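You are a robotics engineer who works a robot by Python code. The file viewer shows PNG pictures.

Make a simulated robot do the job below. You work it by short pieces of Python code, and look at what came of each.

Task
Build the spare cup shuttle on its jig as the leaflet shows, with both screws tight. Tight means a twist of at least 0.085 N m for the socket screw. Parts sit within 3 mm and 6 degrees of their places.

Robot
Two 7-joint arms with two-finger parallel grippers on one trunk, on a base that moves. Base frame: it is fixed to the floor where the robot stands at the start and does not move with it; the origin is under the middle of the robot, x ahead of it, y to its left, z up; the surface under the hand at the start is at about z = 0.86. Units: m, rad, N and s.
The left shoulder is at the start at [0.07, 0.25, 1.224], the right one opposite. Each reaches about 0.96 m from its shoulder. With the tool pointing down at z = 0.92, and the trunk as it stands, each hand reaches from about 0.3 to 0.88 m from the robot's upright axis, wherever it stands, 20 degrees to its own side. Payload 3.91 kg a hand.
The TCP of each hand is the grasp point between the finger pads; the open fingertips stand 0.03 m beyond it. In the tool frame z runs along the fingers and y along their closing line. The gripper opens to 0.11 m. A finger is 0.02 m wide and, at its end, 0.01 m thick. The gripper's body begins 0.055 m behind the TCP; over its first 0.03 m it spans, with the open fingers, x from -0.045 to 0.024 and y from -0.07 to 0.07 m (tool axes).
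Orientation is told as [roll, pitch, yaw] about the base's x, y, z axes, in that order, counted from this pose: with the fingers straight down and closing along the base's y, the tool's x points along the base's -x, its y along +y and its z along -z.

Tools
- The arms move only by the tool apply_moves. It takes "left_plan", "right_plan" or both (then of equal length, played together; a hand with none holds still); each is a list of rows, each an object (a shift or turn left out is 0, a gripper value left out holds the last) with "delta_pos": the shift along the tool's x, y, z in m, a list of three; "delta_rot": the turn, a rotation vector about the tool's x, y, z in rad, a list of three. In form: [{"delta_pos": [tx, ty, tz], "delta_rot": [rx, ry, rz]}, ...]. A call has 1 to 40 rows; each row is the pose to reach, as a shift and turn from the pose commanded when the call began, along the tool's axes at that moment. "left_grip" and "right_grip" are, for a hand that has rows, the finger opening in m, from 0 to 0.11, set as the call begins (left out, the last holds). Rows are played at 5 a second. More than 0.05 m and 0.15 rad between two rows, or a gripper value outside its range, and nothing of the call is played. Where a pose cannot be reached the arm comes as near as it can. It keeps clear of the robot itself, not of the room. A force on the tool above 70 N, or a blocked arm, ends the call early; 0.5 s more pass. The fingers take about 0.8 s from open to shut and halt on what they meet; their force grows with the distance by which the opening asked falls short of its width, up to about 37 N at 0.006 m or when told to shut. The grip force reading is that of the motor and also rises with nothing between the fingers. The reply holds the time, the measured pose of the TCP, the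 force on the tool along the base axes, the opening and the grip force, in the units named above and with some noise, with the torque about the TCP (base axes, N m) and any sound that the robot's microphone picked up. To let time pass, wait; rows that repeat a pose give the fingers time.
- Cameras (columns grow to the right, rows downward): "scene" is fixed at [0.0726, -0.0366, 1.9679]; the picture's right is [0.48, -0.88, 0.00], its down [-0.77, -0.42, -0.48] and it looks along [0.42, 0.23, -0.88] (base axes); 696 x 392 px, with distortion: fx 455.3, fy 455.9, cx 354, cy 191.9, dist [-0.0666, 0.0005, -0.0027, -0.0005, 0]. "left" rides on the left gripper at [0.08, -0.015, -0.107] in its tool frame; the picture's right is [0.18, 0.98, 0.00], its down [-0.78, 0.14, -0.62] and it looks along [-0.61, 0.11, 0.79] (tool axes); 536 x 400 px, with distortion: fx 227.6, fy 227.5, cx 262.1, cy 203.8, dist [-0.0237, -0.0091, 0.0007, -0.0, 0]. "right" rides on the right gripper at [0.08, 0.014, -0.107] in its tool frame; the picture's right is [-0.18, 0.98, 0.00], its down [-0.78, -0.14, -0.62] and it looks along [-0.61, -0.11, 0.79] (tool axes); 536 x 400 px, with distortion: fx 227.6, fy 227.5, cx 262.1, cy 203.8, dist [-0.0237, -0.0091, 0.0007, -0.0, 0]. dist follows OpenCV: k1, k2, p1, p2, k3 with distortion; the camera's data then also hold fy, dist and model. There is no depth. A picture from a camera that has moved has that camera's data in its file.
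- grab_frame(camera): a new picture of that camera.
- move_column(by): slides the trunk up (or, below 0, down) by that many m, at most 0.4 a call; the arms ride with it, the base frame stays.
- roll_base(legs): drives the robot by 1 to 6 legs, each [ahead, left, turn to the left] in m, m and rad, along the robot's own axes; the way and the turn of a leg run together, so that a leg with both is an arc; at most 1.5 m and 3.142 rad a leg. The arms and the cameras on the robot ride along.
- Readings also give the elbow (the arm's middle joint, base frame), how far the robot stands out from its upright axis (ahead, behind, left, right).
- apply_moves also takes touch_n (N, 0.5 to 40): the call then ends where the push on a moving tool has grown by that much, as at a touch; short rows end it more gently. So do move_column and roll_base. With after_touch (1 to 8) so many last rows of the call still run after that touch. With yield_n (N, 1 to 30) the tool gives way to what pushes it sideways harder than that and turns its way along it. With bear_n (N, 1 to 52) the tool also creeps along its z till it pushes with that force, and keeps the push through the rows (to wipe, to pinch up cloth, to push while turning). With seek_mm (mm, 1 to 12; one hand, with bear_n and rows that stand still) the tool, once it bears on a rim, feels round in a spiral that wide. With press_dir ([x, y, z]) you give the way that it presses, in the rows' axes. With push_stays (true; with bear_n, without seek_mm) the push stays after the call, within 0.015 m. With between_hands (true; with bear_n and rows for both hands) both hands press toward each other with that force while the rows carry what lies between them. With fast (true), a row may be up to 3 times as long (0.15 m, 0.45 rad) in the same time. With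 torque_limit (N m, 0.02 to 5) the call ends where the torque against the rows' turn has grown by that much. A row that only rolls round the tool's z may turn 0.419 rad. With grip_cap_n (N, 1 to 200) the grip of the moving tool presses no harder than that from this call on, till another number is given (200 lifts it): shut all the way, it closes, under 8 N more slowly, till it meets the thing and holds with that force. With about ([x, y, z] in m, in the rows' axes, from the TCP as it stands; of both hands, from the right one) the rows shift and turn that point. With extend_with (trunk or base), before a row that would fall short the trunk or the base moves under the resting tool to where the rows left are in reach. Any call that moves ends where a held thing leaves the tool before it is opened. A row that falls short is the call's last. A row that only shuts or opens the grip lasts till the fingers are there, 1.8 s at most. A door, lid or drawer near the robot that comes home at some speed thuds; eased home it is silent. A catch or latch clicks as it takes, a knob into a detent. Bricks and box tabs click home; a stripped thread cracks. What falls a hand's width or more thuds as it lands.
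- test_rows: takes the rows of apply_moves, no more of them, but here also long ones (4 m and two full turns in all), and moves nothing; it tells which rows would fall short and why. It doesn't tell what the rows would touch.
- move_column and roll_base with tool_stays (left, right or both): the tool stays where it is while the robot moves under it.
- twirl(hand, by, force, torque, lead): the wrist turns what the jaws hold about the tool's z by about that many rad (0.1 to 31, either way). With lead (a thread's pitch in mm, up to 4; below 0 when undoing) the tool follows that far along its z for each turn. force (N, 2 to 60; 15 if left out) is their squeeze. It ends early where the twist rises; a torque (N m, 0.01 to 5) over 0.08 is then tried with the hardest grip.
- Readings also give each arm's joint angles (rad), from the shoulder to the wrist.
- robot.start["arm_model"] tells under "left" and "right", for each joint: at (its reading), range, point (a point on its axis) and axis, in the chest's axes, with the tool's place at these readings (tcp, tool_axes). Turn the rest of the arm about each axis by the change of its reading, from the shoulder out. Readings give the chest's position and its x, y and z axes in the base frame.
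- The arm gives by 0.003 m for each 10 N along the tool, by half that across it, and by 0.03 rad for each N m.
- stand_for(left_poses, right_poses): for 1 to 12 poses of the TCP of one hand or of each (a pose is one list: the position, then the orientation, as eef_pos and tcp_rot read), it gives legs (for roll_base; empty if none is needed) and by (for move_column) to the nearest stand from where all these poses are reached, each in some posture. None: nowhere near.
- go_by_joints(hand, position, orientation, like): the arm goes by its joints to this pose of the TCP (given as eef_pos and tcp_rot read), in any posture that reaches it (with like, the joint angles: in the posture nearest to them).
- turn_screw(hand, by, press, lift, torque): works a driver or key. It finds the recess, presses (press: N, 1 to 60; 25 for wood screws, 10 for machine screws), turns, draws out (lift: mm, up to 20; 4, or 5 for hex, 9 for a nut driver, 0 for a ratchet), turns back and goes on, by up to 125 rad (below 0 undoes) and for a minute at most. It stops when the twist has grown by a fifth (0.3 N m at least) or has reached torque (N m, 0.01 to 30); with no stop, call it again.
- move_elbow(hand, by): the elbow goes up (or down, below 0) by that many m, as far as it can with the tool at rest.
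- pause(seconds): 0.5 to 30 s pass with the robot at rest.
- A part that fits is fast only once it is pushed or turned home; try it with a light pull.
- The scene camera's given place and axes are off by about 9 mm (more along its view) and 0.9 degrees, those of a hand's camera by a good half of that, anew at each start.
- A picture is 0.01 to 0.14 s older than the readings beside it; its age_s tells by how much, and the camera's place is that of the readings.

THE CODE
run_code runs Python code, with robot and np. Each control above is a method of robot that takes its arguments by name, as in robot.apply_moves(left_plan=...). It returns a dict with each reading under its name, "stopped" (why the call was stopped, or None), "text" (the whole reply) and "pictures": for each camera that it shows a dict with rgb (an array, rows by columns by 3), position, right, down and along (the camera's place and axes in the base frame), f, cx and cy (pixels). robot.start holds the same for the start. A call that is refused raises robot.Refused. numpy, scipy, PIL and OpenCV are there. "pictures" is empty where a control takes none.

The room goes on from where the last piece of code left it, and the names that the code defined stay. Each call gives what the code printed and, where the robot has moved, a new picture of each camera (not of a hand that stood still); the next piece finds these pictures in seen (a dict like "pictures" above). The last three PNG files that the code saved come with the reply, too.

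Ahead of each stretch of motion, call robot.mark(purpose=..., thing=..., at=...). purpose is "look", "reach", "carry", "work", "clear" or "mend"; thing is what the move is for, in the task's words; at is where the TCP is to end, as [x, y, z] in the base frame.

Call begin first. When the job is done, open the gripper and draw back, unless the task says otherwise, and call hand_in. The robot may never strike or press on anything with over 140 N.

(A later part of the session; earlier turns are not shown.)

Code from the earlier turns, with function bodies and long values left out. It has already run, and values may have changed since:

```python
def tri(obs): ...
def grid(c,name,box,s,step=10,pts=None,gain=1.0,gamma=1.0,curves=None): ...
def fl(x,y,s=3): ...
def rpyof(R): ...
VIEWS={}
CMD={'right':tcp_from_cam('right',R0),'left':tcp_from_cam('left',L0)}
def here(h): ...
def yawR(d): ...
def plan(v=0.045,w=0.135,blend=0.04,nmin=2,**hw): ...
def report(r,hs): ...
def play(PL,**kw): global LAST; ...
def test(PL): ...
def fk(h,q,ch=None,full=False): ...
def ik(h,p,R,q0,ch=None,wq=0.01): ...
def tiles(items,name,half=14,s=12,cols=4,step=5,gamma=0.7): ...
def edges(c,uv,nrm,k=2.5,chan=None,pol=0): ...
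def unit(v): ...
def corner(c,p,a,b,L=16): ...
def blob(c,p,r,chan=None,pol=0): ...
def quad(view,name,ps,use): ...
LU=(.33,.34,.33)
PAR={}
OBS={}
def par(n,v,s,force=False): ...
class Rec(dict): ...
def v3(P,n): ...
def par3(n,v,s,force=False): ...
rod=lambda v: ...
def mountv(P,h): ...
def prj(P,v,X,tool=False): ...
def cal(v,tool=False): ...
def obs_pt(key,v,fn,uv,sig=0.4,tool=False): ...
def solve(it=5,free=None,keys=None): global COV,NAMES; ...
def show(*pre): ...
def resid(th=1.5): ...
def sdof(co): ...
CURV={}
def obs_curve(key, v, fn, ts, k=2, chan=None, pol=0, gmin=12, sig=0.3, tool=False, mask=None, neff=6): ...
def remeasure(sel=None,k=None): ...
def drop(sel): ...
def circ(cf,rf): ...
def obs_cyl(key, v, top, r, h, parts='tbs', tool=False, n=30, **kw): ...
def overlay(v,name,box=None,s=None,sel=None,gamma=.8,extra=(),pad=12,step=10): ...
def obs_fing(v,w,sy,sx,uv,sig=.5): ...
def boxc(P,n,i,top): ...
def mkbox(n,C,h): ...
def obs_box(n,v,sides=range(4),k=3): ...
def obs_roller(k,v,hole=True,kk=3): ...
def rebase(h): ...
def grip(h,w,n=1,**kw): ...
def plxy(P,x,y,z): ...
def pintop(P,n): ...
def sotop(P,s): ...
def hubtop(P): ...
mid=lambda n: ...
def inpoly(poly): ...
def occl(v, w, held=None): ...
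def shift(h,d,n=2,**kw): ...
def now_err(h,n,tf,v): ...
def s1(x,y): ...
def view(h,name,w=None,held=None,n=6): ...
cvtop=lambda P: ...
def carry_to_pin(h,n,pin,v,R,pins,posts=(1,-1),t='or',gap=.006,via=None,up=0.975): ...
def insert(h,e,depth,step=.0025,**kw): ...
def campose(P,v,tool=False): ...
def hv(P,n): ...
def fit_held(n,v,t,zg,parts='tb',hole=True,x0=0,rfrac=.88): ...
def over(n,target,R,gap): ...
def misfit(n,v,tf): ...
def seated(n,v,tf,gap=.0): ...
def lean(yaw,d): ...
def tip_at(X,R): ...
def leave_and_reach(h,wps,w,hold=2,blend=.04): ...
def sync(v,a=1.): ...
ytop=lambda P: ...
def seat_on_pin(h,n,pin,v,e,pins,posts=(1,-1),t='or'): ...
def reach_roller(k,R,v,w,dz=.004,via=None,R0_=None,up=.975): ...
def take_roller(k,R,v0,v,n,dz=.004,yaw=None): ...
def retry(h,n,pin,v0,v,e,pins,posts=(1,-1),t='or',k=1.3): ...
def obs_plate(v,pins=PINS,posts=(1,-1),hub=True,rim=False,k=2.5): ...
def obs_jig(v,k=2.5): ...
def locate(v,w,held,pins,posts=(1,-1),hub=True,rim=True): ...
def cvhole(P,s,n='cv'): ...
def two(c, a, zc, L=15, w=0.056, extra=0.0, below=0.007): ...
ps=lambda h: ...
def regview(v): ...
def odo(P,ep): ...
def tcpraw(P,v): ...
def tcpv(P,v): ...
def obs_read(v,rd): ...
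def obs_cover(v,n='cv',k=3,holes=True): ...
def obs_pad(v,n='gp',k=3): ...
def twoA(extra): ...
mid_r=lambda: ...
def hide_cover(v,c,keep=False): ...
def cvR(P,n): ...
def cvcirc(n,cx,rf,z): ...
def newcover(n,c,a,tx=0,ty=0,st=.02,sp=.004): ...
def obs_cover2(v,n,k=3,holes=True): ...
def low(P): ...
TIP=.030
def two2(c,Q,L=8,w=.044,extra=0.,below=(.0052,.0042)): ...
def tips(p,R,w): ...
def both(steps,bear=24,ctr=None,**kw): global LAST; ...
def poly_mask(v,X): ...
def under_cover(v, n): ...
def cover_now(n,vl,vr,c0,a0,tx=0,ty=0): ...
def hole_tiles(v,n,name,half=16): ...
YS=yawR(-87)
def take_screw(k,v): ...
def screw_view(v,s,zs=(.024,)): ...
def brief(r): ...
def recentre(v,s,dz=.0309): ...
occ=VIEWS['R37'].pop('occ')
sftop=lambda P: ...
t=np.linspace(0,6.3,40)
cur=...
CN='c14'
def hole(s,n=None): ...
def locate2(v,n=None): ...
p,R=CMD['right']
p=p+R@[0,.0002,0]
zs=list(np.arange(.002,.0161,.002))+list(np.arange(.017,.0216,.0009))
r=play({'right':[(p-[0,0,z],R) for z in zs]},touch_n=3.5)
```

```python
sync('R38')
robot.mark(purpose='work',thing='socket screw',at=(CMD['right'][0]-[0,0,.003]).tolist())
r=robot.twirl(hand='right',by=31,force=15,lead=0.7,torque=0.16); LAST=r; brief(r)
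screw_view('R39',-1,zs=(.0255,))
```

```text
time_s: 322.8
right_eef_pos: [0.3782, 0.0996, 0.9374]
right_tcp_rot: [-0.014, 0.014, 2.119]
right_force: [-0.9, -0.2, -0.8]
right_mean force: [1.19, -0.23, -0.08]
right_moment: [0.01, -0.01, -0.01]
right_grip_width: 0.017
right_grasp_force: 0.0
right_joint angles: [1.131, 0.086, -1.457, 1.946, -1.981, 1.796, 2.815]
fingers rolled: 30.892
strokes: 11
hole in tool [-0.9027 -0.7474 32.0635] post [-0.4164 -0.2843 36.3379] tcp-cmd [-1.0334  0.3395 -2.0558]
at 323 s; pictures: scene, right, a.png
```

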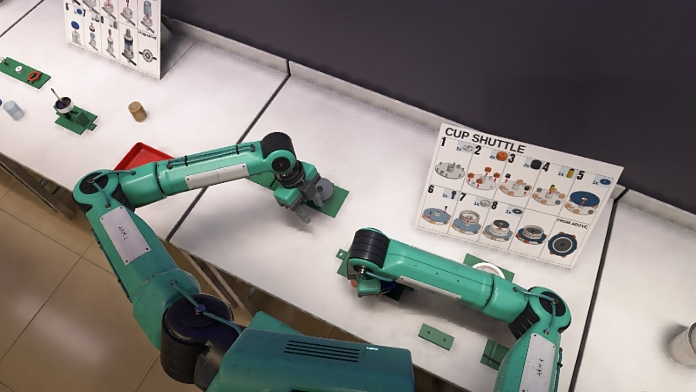

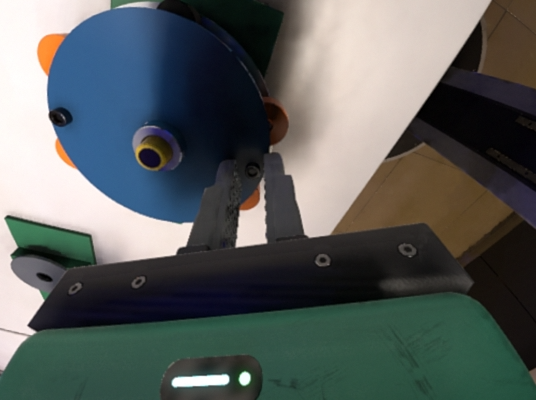

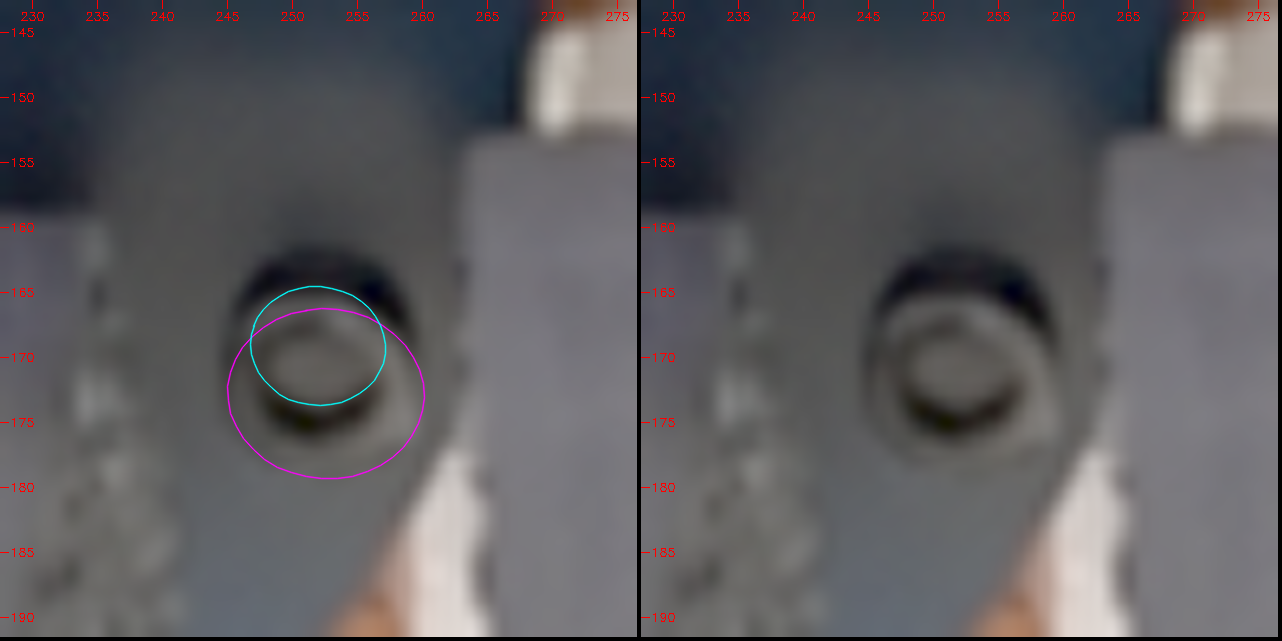

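```python
p,yaw=recentre('R39',-1); p[:2]=sotop(PAR,-1)[:2]+[0,.0002]; yaw=yaw-360 if yaw>0 else yaw; p0=CMD['right'][0]
y1=-70
PL={'right':[(p0+(p-p0)*t,yawR(yaw+(y1-yaw)*t)) for t in np.arange(1,22)/21]}
r=play(PL); yaw=y1
r=grip('right',0.0,n=2,grip_cap_n=200); print('zero',r['right_moment'])
r=play({'right':[(p,yawR(yaw-8*(i+1))) for i in range(17)]},torque_limit=0.11); brief(r)
screw_view('R40',-1,zs=(.0255,))
```

```text
right t 327.4 cam-tcp [0.3783 0.0994 0.9366] [ -0.32   0.05 -69.71] | read [0.3797, 0.0987, 0.936] | -cmd mm [-0.1 -1.3  0.4] 
   F [0.4, -1.2, 1.7] M [-0.06, -0.08, -0.08] w 0.017 gf 0.1 q [1.395, 0.091, -1.682, 1.937, -1.778, 1.517, -0.059]
right t 328.1 cam-tcp [0.3781 0.0998 0.9368] [ -0.37  -0.04 -69.63] | read [0.3796, 0.099, 0.936] | -cmd mm [-0.2 -1.   0.5] 
   F [-1.2, -0.4, 0.1] M [0.01, -0.05, 0.01] w 0.0081 gf 37.3 q [1.395, 0.089, -1.682, 1.936, -1.778, 1.518, -0.061]
zero [0.01, -0.05, 0.01]
STOPPED: stopped in row 8 (right hand): the torque grew by the amount asked; the commanded pose is now the measured one
right t 330.5 cam-tcp [0.3798 0.1    0.937 ] [  -0.01    0.06 -129.26] | read [0.3797, 0.099, 0.9359] | -cmd mm [ 1.5 -0.8  0.8] 
   F [0.1, -0.7, -0.1] M [0.02, 0.0, -0.04] w 0.0081 gf 36.7 q [1.316, 0.096, -1.614, 1.937, -1.834, 1.597, 0.963]
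time_s: 330.5
right_eef_pos: [0.3797, 0.099, 0.9359]
right_tcp_rot: [-0.002, -0.003, -2.257]
right_force: [0.1, -0.7, -0.1]
right_moment: [0.02, 0.0, -0.04]
right_grip_width: 0.0081
right_grasp_force: 36.7
right_joint angles: [1.316, 0.096, -1.614, 1.937, -1.834, 1.597, 0.963]
right joints allow a turn about the tool's z of: [2.094, -4.014]
stopped in row 8 (right hand): the torque grew by the amount asked; the commanded pose is now the measured one
hole in tool [ 0.8159 -0.8467 30.3692] post [ 0.2575 -0.5083 34.5817] tcp-cmd [ 0.2605 -0.8126 -0.5518]
at 331 s; pictures: scene, right, a.png
```

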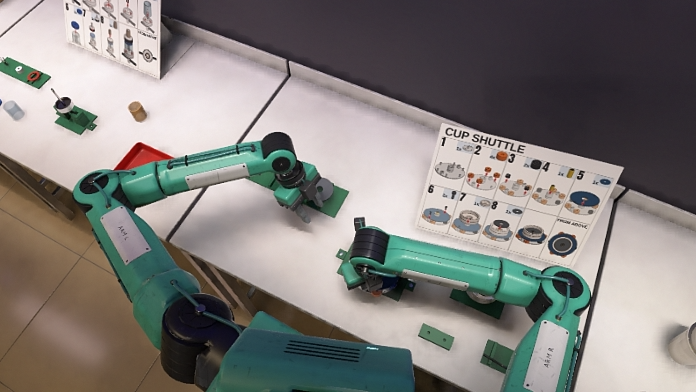

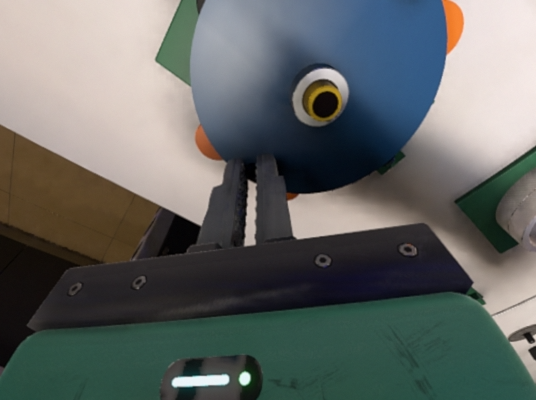

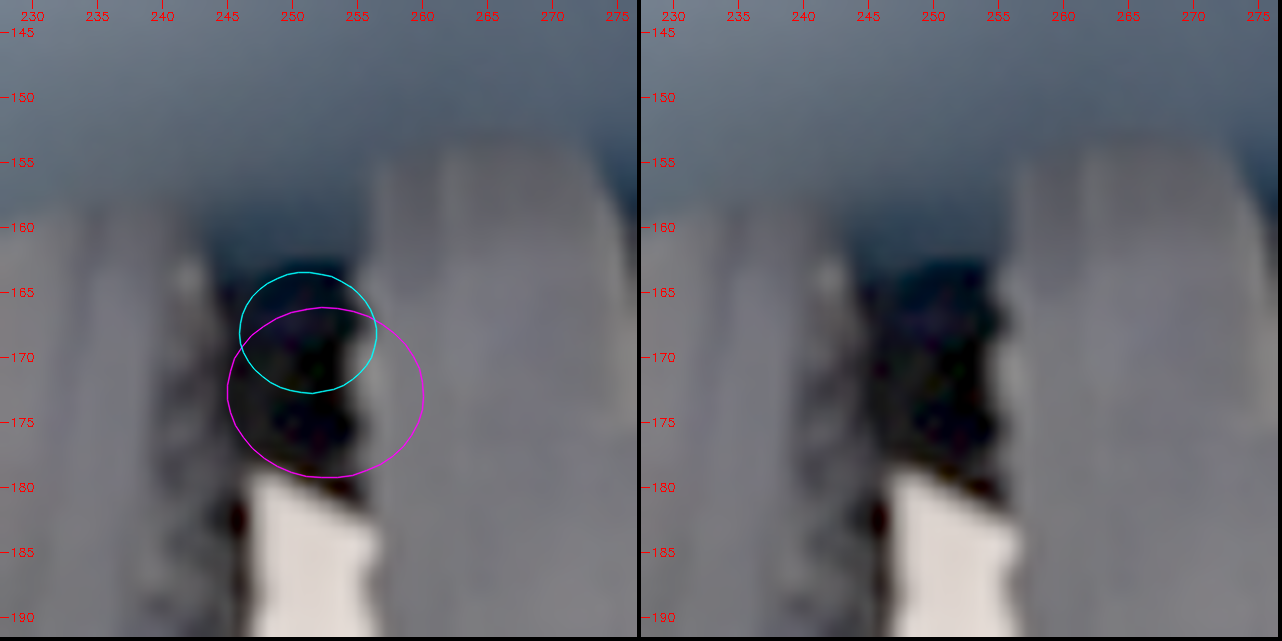

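```python
p,R=tcpv(PAR,'R40'); CMD['right']=(p,R); yaw=np.degrees(rpyof(R)[2]); p=p+[0,0,.0004]
Ms=[]
for k in range(5):
    r=play({'right':[(p,yawR(yaw-3*(i+1))) for i in range(2)]}); yaw-=6; Ms.append(r['right_moment'][2])
    if len(Ms)>=3 and min(Ms[-3:])>=.12: break
print(Ms)
```

```text
right t 331.2 cam-tcp [0.3803 0.1003 0.9355] [  -0.07   -0.06 -134.8 ] | read [0.3795, 0.099, 0.9361] | -cmd mm [ 1.7  0.3 -0.6] 
   F [-1.2, 0.4, 0.3] M [0.0, 0.01, 0.1] w 0.0082 gf 37.1 q [1.307, 0.096, -1.607, 1.937, -1.838, 1.607, 1.058]
right t 331.9 cam-tcp [0.3795 0.0999 0.9353] [  -0.01    0.36 -140.95] | read [0.3792, 0.0987, 0.9361] | -cmd mm [ 0.9 -0.  -0.8] 
   F [-1.0, 2.6, -0.2] M [0.06, -0.01, 0.1] w 0.0082 gf 37.5 q [1.299, 0.098, -1.6, 1.944, -1.852, 1.614, 1.168]
right t 332.7 cam-tcp [0.3787 0.101  0.9363] [  -0.16    0.1  -147.09] | read [0.3793, 0.0987, 0.9361] | -cmd mm [0.1 1.  0.2] 
   F [-2.8, 2.3, 0.3] M [-0.03, 0.05, 0.09] w 0.0083 gf 37.4 q [1.288, 0.099, -1.592, 1.941, -1.854, 1.623, 1.269]
right t 333.3 cam-tcp [0.3785 0.1009 0.936 ] [  -0.26    0.02 -152.5 ] | read [0.3795, 0.0988, 0.9362] | -cmd mm [-0.1  1.  -0. ] 
   F [-1.1, 1.2, 0.0] M [0.02, -0.03, 0.18] w 0.0086 gf 36.6 q [1.279, 0.099, -1.583, 1.941, -1.859, 1.63, 1.358]
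right t 334.0 cam-tcp [0.3786 0.1    0.9363] [  -0.08    0.1  -159.15] | read [0.3794, 0.0989, 0.9362] | -cmd mm [0.  0.  0.2] 
   F [-2.7, 2.0, 0.4] M [0.01, 0.03, 0.18] w 0.0087 gf 36.8 q [1.269, 0.099, -1.576, 1.941, -1.869, 1.642, 1.471]
[0.1, 0.1, 0.09, 0.18, 0.18]
at 334 s; pictures: scene, right
```

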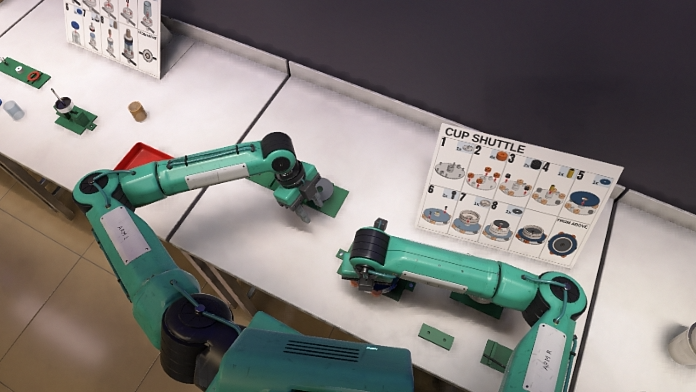

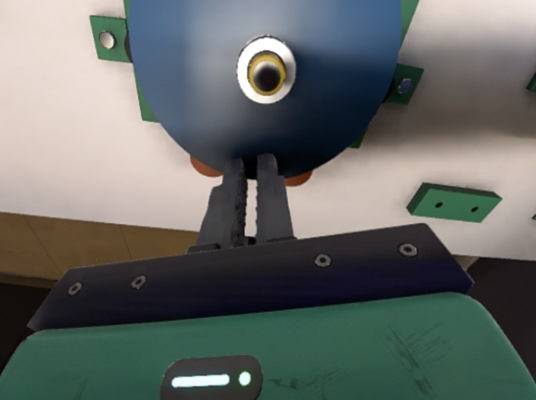

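```python
X,_=tri([(cal('R1'),(367,143.5)),(cal('R8'),(462,66)),(cal('R0'),fl(1200,974)),(cal('S0'),(485.5,281))]); print(X,_)
par3('cu',X,.005); par('cu.r',.049,.002); par('cu.ri',.04,.003); par('cu.rh',.0142,.001); par('cu.d',.014,.006); par('cu.h',.035,.006)
cutop=lambda P:v3(P,'cu')
def obs_cup(v,k=3,top=cutop,n='cu',tool=False,mask=None):
    obs_cyl(n,v,top,lambda P:P['cu.r'],lambda P:P['cu.h'],'tb',k=k,n=40,gmin=22,tool=tool,mask=mask)
    obs_cyl(n+'i',v,top,lambda P:P['cu.ri'],lambda P:0,'t',k=k,n=40,gmin=15,tool=tool,mask=mask)
    obs_cyl(n+'h',v,lambda P:np.array(top(P))+[0,0,P['cu.d']*(1 if tool else -1)],lambda P:P['cu.rh'],lambda P:0,'T',k=k,n=20,gmin=25,tool=tool,mask=mask)
CV=['R0','R1','R2','R3','R8','R28','R35']
for v in('R1','R2'): occl(v,.05 if v=='R1' else .04)
for v in CV: obs_cup(v,6)
isc=lambda k:k[1][0] in('cu','cui','cuh')
for k in(5,4,3,2,1.5): solve(2,keys=isc,free=lambda a:a.startswith('cu.')); remeasure(isc,k=k)
view('left','L49'); obs_box('lm','L49'); par3('gp2',v3(PAR,'gp'),[.003,.003,.0005]); obs_pad('L49','gp2'); 
solve(2); remeasure(lambda k:k[0]=='L49',k=1.5); solve(1); show('cu','cm','gp','gp2','tz','hub','yc2')
overlay('R35','a.png',sel=lambda k:k[0][:2]=='cu',s=7,gamma=1.5); overlay('R2','b.png',sel=lambda k:k[0][:2]=='cu',s=6,gamma=1.5); grid(L49,'c.png',(320,10,495,150),7,gamma=.6)
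```

```text
[ 0.5256 -0.1493  0.8993] [array([-2.6,  3.5]), array([0.2, 2.6]), array([1.8, 0.4]), array([-1.2, -0.6])]
cu .x=527.97(0.24) .y=-152.53(0.29) .z=898.79(0.40) .r=47.61(0.08) .ri=38.95(0.08) .rh=14.19(0.05) .d=16.72(0.11) .h=32.18(0.17)
cm .x=527.92(0.25) .y=-152.52(0.29) .hx=64.60(0.17) .hy=64.57(0.14) .a=46.81(1.17) .h=5.00(0.37)
gp .x=560.78(0.24) .y=340.59(0.31) .z=883.07(0.49) .r=37.69(0.10) .ri=9.51(0.07) .th=0.46(0.32)
gp2 .x=560.59(0.33) .y=340.79(0.37) .z=883.72(0.40)
tz =860.40(0.33)
hub .h=29.04(0.07) .r=13.88(0.02) .ri=9.19(0.03)
yc2 .z=10.00(0.20)
at 334 s; pictures: a.png, b.png, c.png
```

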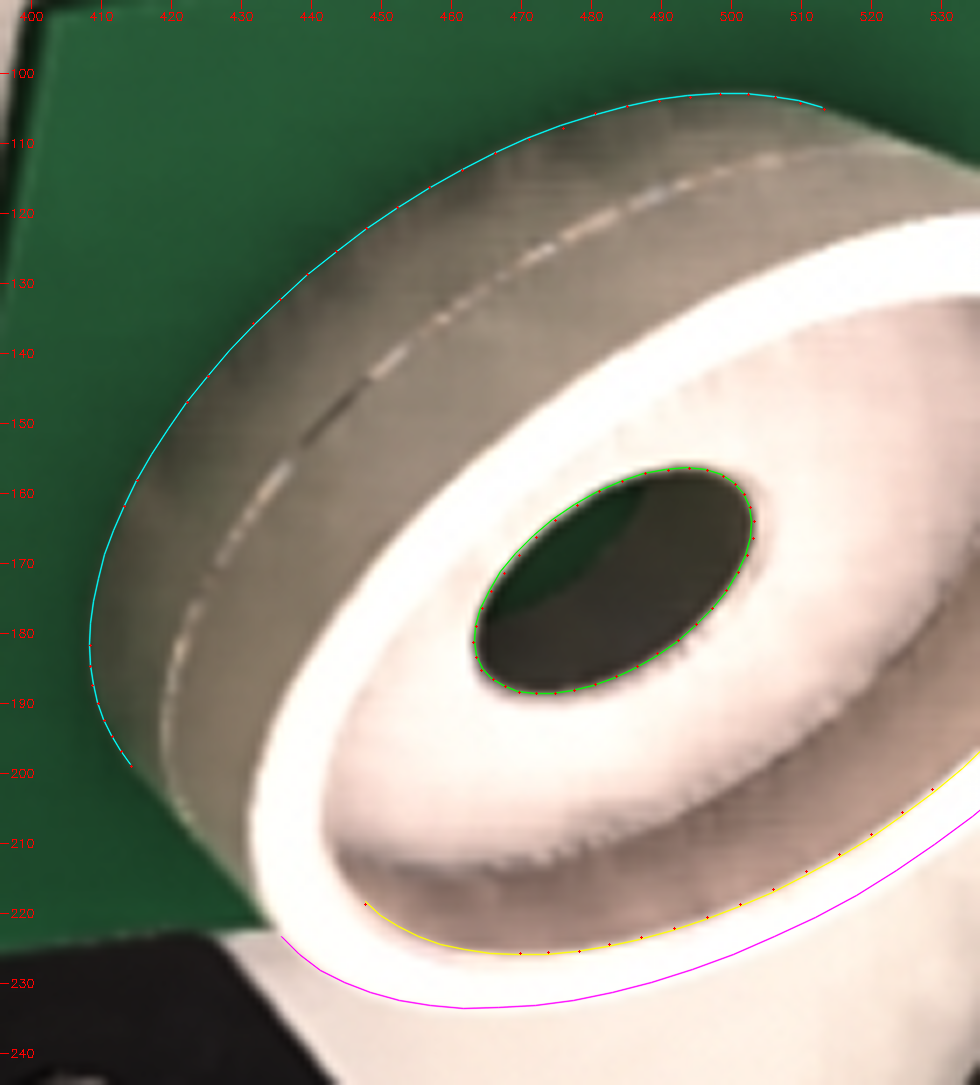

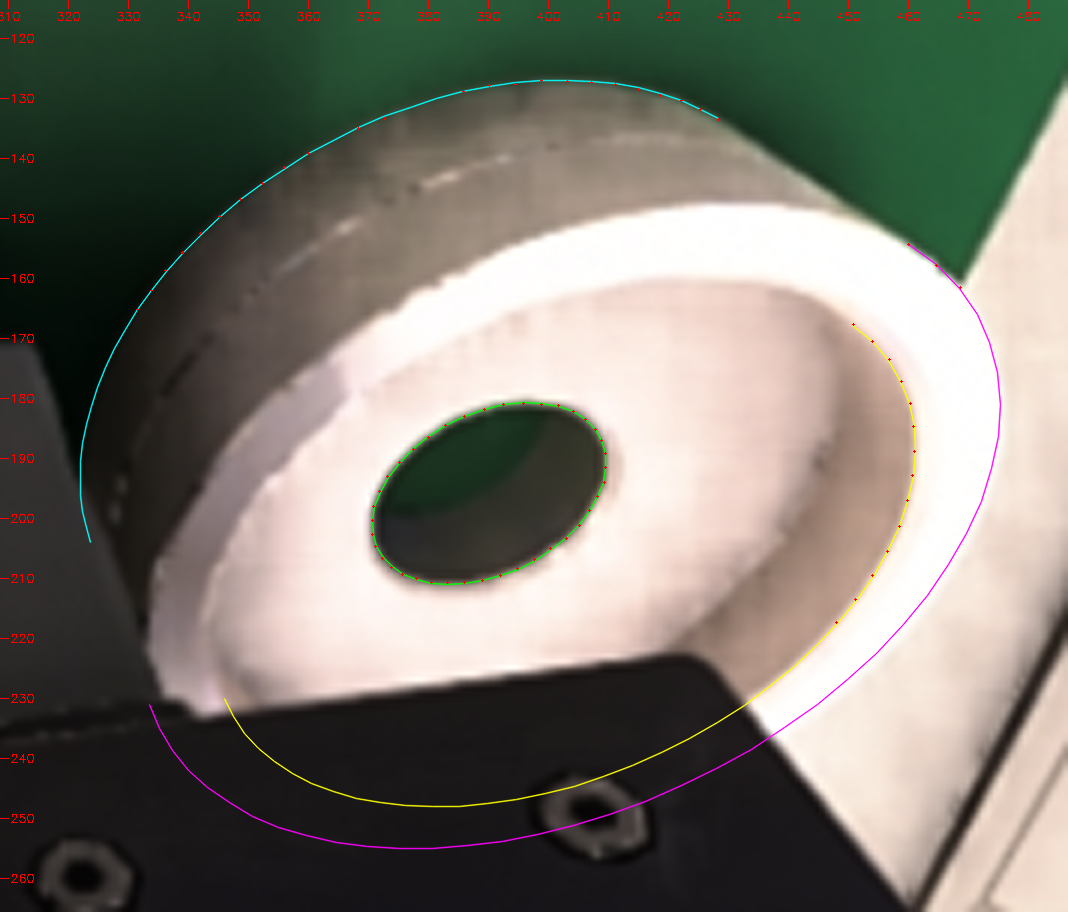

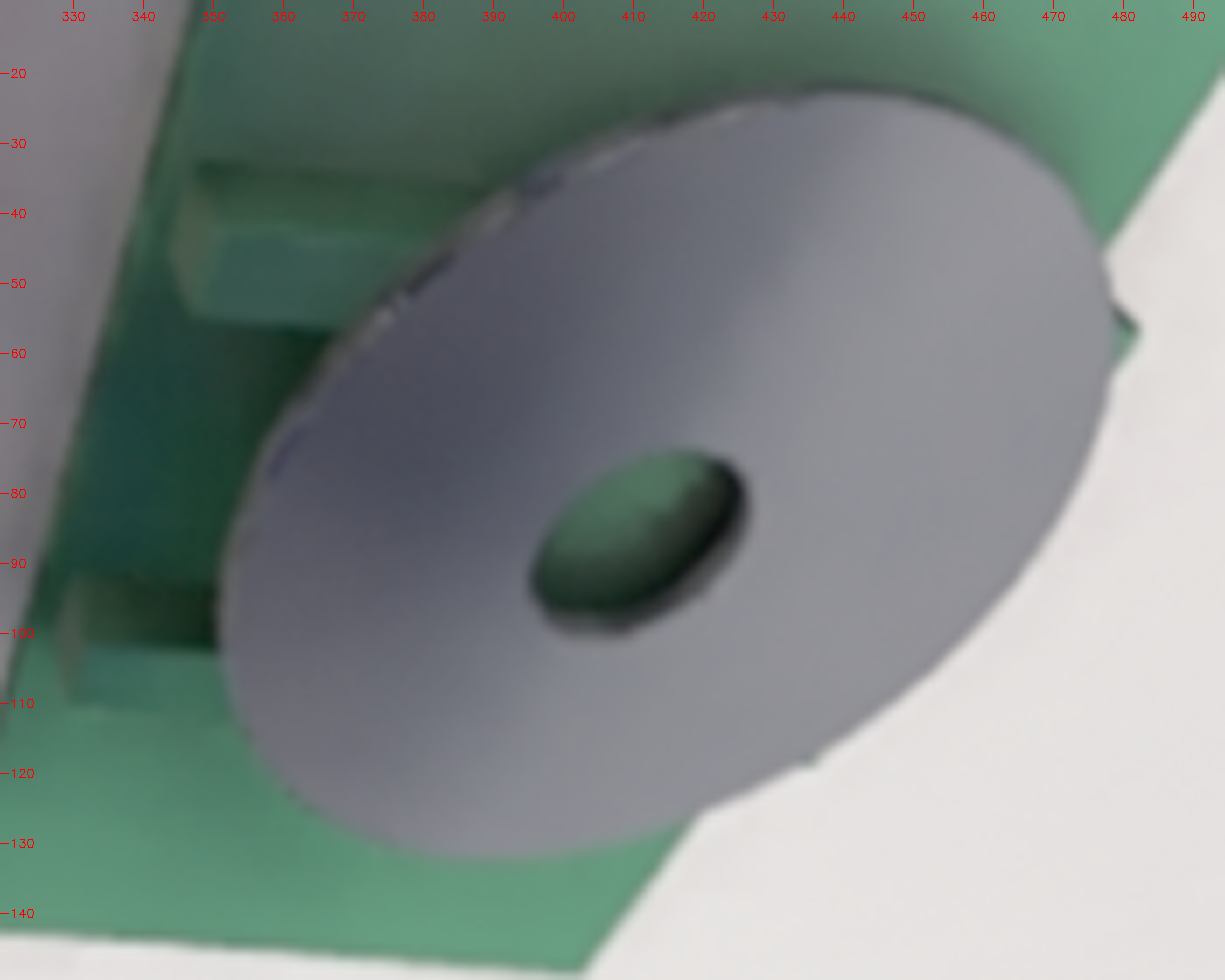

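```python
YC=yawR(-165); YP=yawR(-87)
tg=v3(PAR,'cu')+[0,0,TIP-.019]; tp=np.array([PAR['gp2.x'],PAR['gp2.y'],.8834+TIP])
robot.mark(purpose='reach',thing='white cup',at=tg.tolist())
sync('L49',.7); pr,R=CMD['right']
PL=plan(right=[(pr+[0,0,.06],R),(tg+[-.005,.008,.08],YC),(tg+[0,0,.03],YC)],left=[(tp+[-.01,-.003,.045],None),(tp+[0,0,.014],YP)],blend=.04)
PL={h:[CMD[h]]*2+ps for h,ps in PL.items()}
if 'every row' in test(PL)['text']:
    play(PL,right_grip=.11,left_grip=.09)
    view('right','R41'); obs_box('cm','R41'); obs_box('sh','R41'); obs_cup('R41',4)
    view('left','L50'); obs_box('lm','L50'); obs_pad('L50','gp2',4)
    for k in(2.5,1.5): solve(2,keys=lambda k:k[0] in('R41','L50'),free=lambda a:a.split('.')[0] in('R41','L50')); remeasure(lambda k:k[0] in('R41','L50'),k=k)
    solve(2); show('cu','gp','gp2')
    for v in['L50','R41']: print(v,(tcpv(PAR,v)[0]-CMD[VIEWS[v]['hand']][0])*1e3)
    overlay('R41','a.png',(140,70,380,250)); overlay('L50','b.png',(160,100,380,240),gamma=.6)
```

```text
[14, 14] every row is in reach
right t 338.6 cam-tcp [ 0.5289 -0.1536  0.9402] [   0.11   -0.02 -164.92] | read [0.5292, -0.1544, 0.9393] | -cmd mm [ 0.9 -1.1  0.4] 
   F [-0.8, 1.4, 0.1] M [-0.02, -0.02, -0.01] w 0.11 gf 0.1 q [1.272, 0.716, -1.447, 1.929, -1.81, 1.58, 0.941]
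left t 338.6 cam-tcp [0.5598 0.3418 0.9264] [ -0.34  -0.19 -87.27] | read [0.5608, 0.3392, 0.9278] | -cmd mm [-0.8  1.  -1. ] 
   F [0.0, 0.3, -0.5] M [0.0, -0.02, 0.04] w 0.0896 gf 0.1 q [1.096, 1.004, -1.222, 1.812, 1.318, -1.573, -0.761]
cu .x=527.86(0.20) .y=-152.36(0.24) .z=898.94(0.38) .r=47.56(0.07) .ri=38.91(0.08) .rh=14.18(0.05) .d=16.74(0.10) .h=32.20(0.17)
gp .x=560.81(0.23) .y=340.73(0.30) .z=883.01(0.48) .r=37.77(0.09) .ri=9.49(0.06) .th=0.42(0.29)
gp2 .x=560.82(0.21) .y=340.85(0.30) .z=883.59(0.35)
L50 [-0.123  -0.2967 -0.3047]
R41 [ 1.0968 -1.3143  0.1934]
at 339 s; pictures: scene, right, left, a.png, b.png
```

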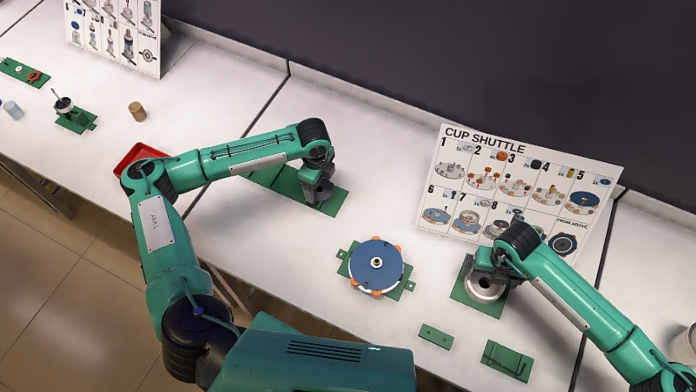

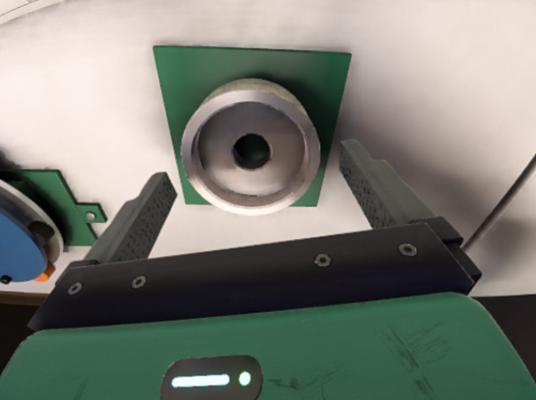

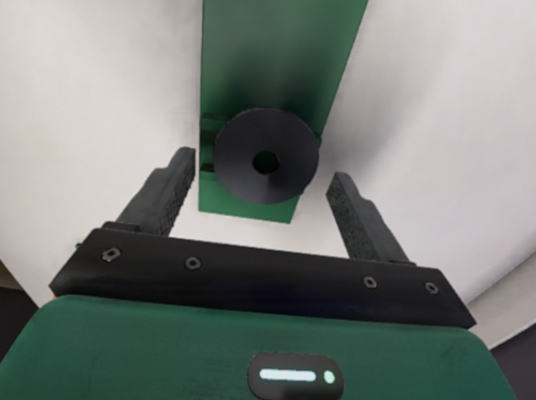

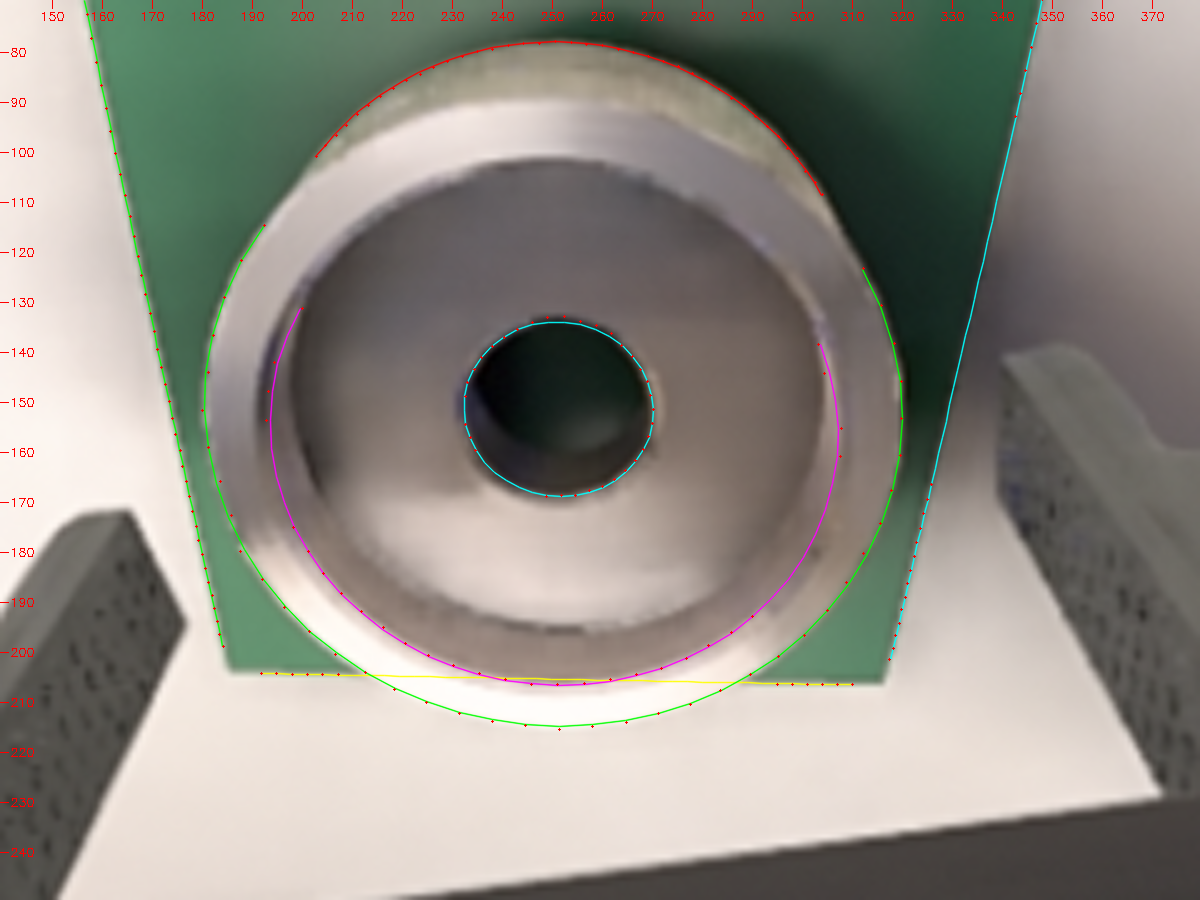

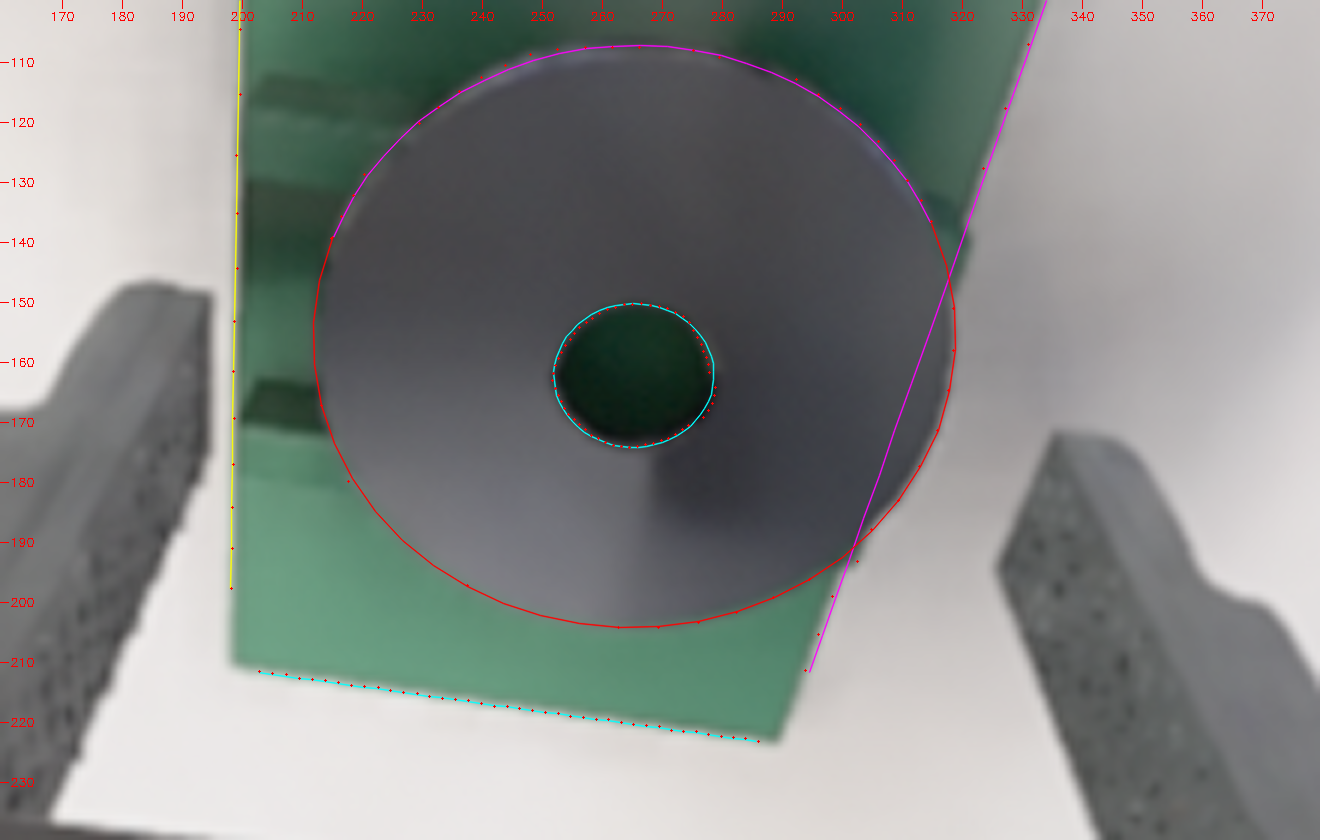

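```python
sync('R41',.7); tg=v3(PAR,'cu')+[0,0,TIP-.019]
play(plan(right=[(tg,YC)],v=.012)); r=grip('right',0.0,n=2)
view('right','R42'); obs_box('cm','R42'); obs_jig('R42'); solve(2)
p,R=tcpv(PAR,'R42'); par3('hc',[0,0,p[2]-PAR['cu.z']],[.003,.001,.002],True)
OBS[('g','hc')]=lambda P:np.array([(P['hc.z']+P['cu.z']-tcpv(P,'R42')[0][2])/.0003])
def nofing(v): return lambda q:~VIEWS[v]['occ'][np.clip(q[:,1].round().astype(int),0,399),np.clip(q[:,0].round().astype(int),0,535)]
obs_cup('R42',4,lambda P:v3(P,'hc'),'hc',True,nofing('R42'))
for k in(2.5,1.5): solve(2,keys=lambda k:k[0] in('R42','g'),free=lambda a:a.startswith('hc.')); remeasure(lambda k:k[0]=='R42',k=k)
solve(1); show('hc'); CH_=PAR['cu.z']-PAR['tz']-PAR['cm.h']; print('cup height',CH_)
if .09<r['right_grip_width']<.098:
    tg=hubtop(PAR)+[0,0,.004+.033]-YC@v3(PAR,'hc'); p=CMD['right'][0]
    robot.mark(purpose='carry',thing='white cup',at=(tg-[0,0,.0145]).tolist())
    PL=plan(right=[(p+[-.006,.008,.08],YC),(tg+[.001,-.003,.048],YC),(tg,YC)],blend=.04,v=.035); PL['right']+=[PL['right'][-1]]
    print((np.array([a for a,b in PL['right'][-7:]])-tg)*1e3)
    play(PL)
def cup_view(v):
    view('right',v); obs_cup(v,2.5,lambda P:v3(P,'hc'),'hc',True,nofing(v))
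    t=np.linspace(0,6.28,60); p,R=tcpv(PAR,v); X=np.vstack([p+(v3(PAR,'hc')+np.c_[.05*np.cos(t),.05*np.sin(t),0*t+z])@R.T for z in(0,.034)])
    for k in [k for k in CURV if k[0]==v]: del CURV[k]
    VIEWS[v]['occ']=VIEWS[v]['occ']|(poly_mask(v,X)>0); obs_box('cm',v); locate2(v)
    e=misfit('hc',v,lambda P:hubtop(P)+[0,0,.033]); overlay(v,'a.png',(110,30,400,250),extra=[prj(PAR,v,circ(lambda P:v3(P,'hc')+[0,0,z],lambda P:r_)(PAR,t),True) for z,r_ in[(0,.0476),(.0167,.0142)]]); return e
e=cup_view('R43')
```

```text
right t 339.7 cam-tcp [ 0.5274 -0.1523  0.9105] [   0.13    0.02 -164.93] | read [0.5288, -0.1524, 0.909] | -cmd mm [-0.5  0.1  0.6] 
   F [-0.9, -0.8, 0.4] M [0.02, 0.02, -0.01] w 0.11 gf 0.2 q [1.229, 0.707, -1.471, 1.909, -1.859, 1.539, 0.935]
right t 340.5 cam-tcp [ 0.5279 -0.1526  0.9092] [   0.06    0.34 -165.01] | read [0.5288, -0.1525, 0.9089] | -cmd mm [ 0.1 -0.2 -0.7] 
   F [0.1, -0.2, 0.3] M [0.01, 0.02, -0.02] w 0.0928 gf 37.3 q [1.229, 0.709, -1.471, 1.913, -1.864, 1.534, 0.937]
hc .x=-0.24(0.17) .y=-0.32(0.10) .z=10.76(0.36)
cup height 0.03358280833307697
[[ 20.2342 -58.5143  43.0967]
 [  9.2108 -26.6957  44.8775]
 [  1.4866  -4.3717  34.0354]
 [  0.3197  -0.959   15.3445]
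 [  0.0796  -0.2389   3.8217]
 [  0.       0.       0.    ]
 [  0.       0.       0.    ]]
right t 343.8 cam-tcp [0.435  0.105  0.9629] [   0.15    0.2  -164.83] | read [0.4356, 0.1038, 0.9633] | -cmd mm [-1.2  2.1 -0.6] 
   F [0.5, 0.4, -1.1] M [0.01, -0.01, -0.04] w 0.0928 gf 37.0 q [1.314, 0.101, -1.506, 1.819, -1.817, 1.667, 1.436]
target - held (mm) [ 1.84 -1.58 -3.09] +- [0.13 0.1  0.24]  tcp-cmd [-1.8  1.6 -0.9]
at 344 s; pictures: scene, right, a.png
```

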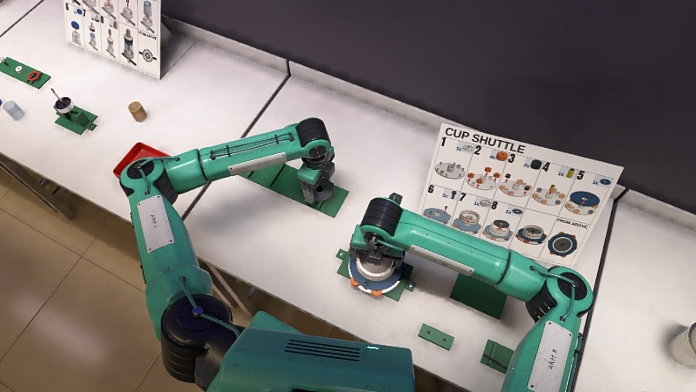

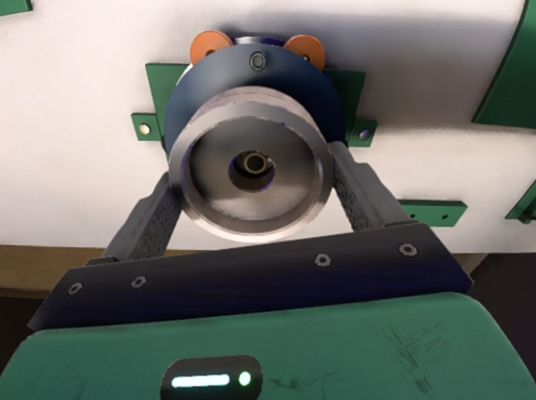

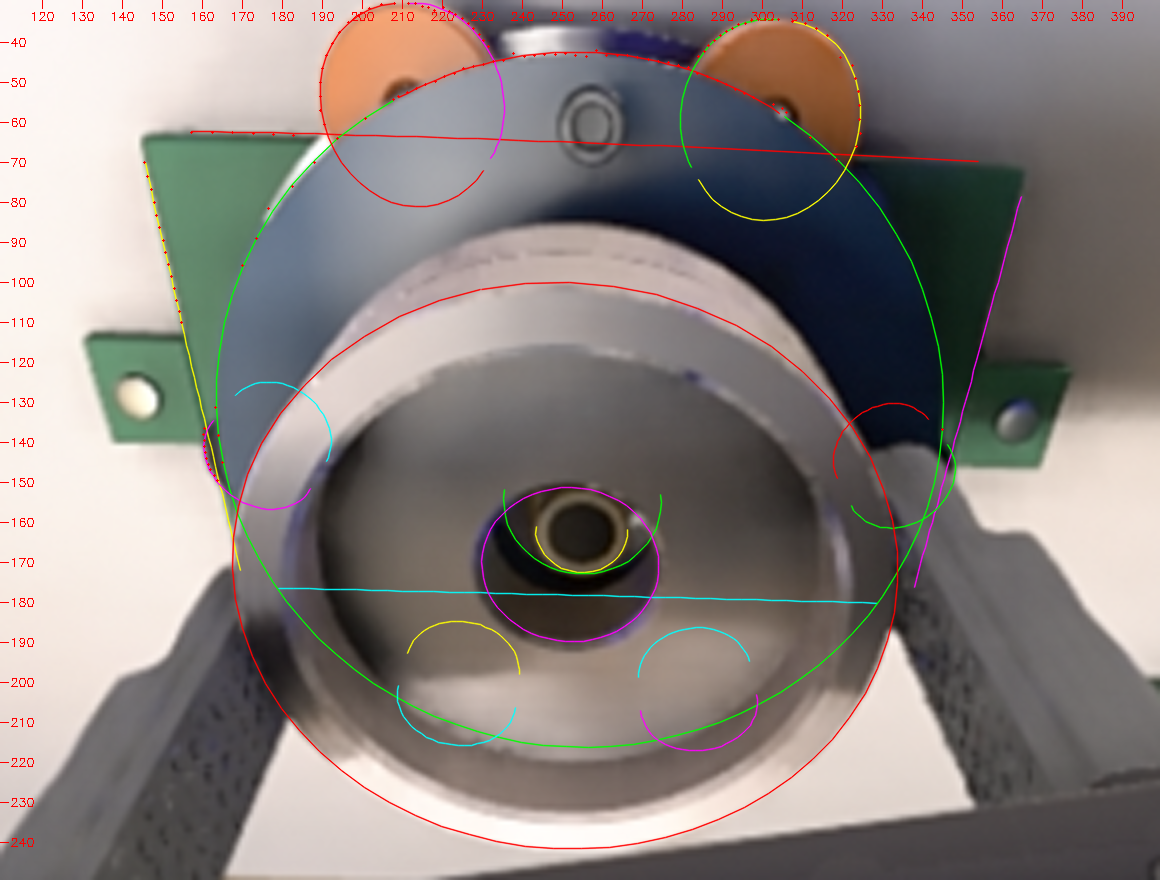

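```python
r=insert('right',e*[.8,.8,1],.0106+.002,step=.002,touch_n=18)
e=cup_view('R44')
```

```text
right t 346.1 cam-tcp [0.4357 0.1029 0.954 ] [   0.14    0.14 -165.03] | read [0.4366, 0.1023, 0.9526] | -cmd mm [-2.   1.3  6.2] 
   F [-0.6, -1.0, 11.6] M [-0.06, 0.0, -0.04] w 0.0928 gf 37.6 q [1.302, 0.106, -1.518, 1.808, -1.831, 1.655, 1.428]
target - held (mm) [ 0.27 -0.05  6.2 ] +- [0.12 0.1  0.23]  tcp-cmd [-1.8  1.3  5.5]
at 346 s; pictures: scene, right, a.png
```

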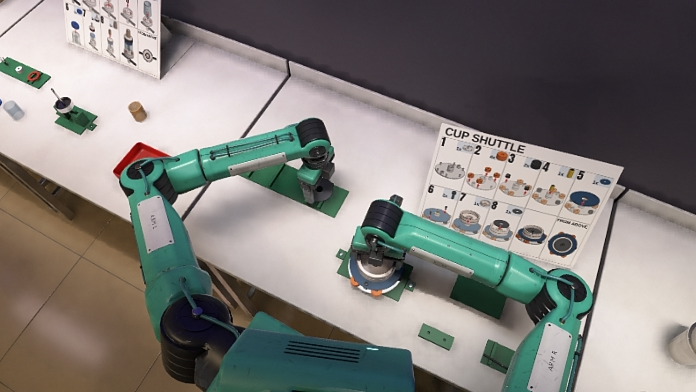

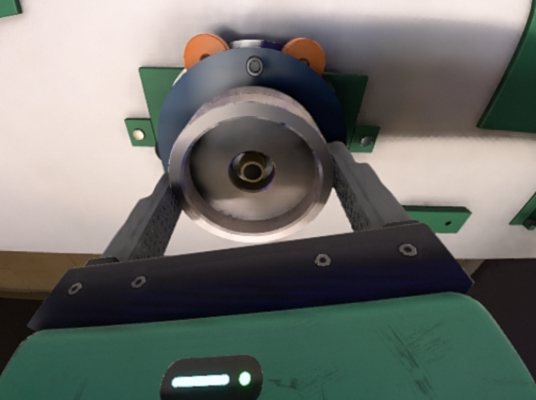

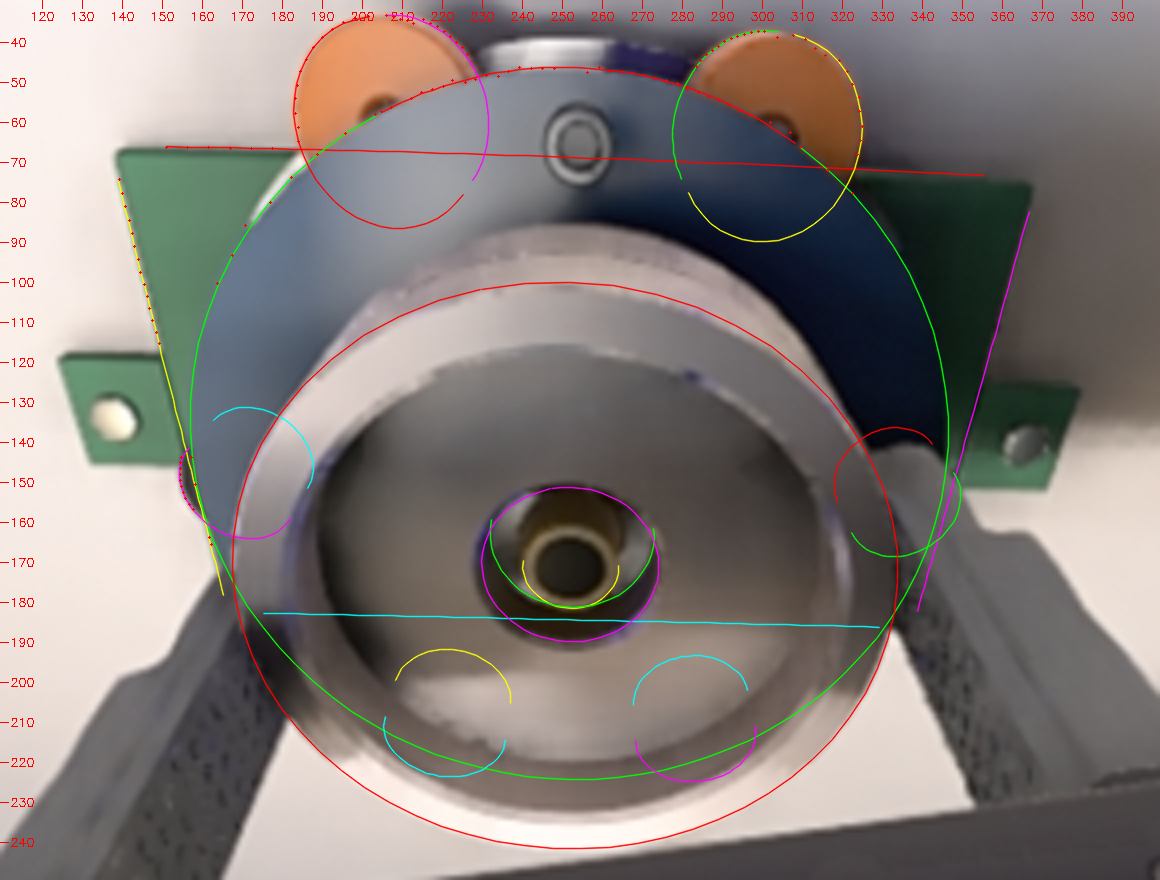

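```python
p,R=CMD['right']
robot.mark(purpose='work',thing='white cup (press home)',at=(tcpv(PAR,'R44')[0]-[0,0,.004]).tolist())
r=play({'right':[(p-[0,0,z],R) for z in(.0015,.003,.0045,.006,.0075,.0075)]})
e=cup_view('R45')
```

```text
heard snap
right t 347.3 cam-tcp [0.4364 0.1034 0.9491] [   0.08   -0.1  -164.84] | read [0.436, 0.1024, 0.9495] | -cmd mm [-1.3  1.8  8.8] 
   F [-2.1, -0.4, 18.7] M [-0.16, 0.18, 0.01] w 0.0928 gf 36.8 q [1.297, 0.106, -1.524, 1.803, -1.834, 1.649, 1.421]
target - held (mm) [ 0.13 -0.13 10.56] +- [0.12 0.09 0.22]  tcp-cmd [-1.6  1.4  8.6]
at 347 s; pictures: scene, right, a.png
```

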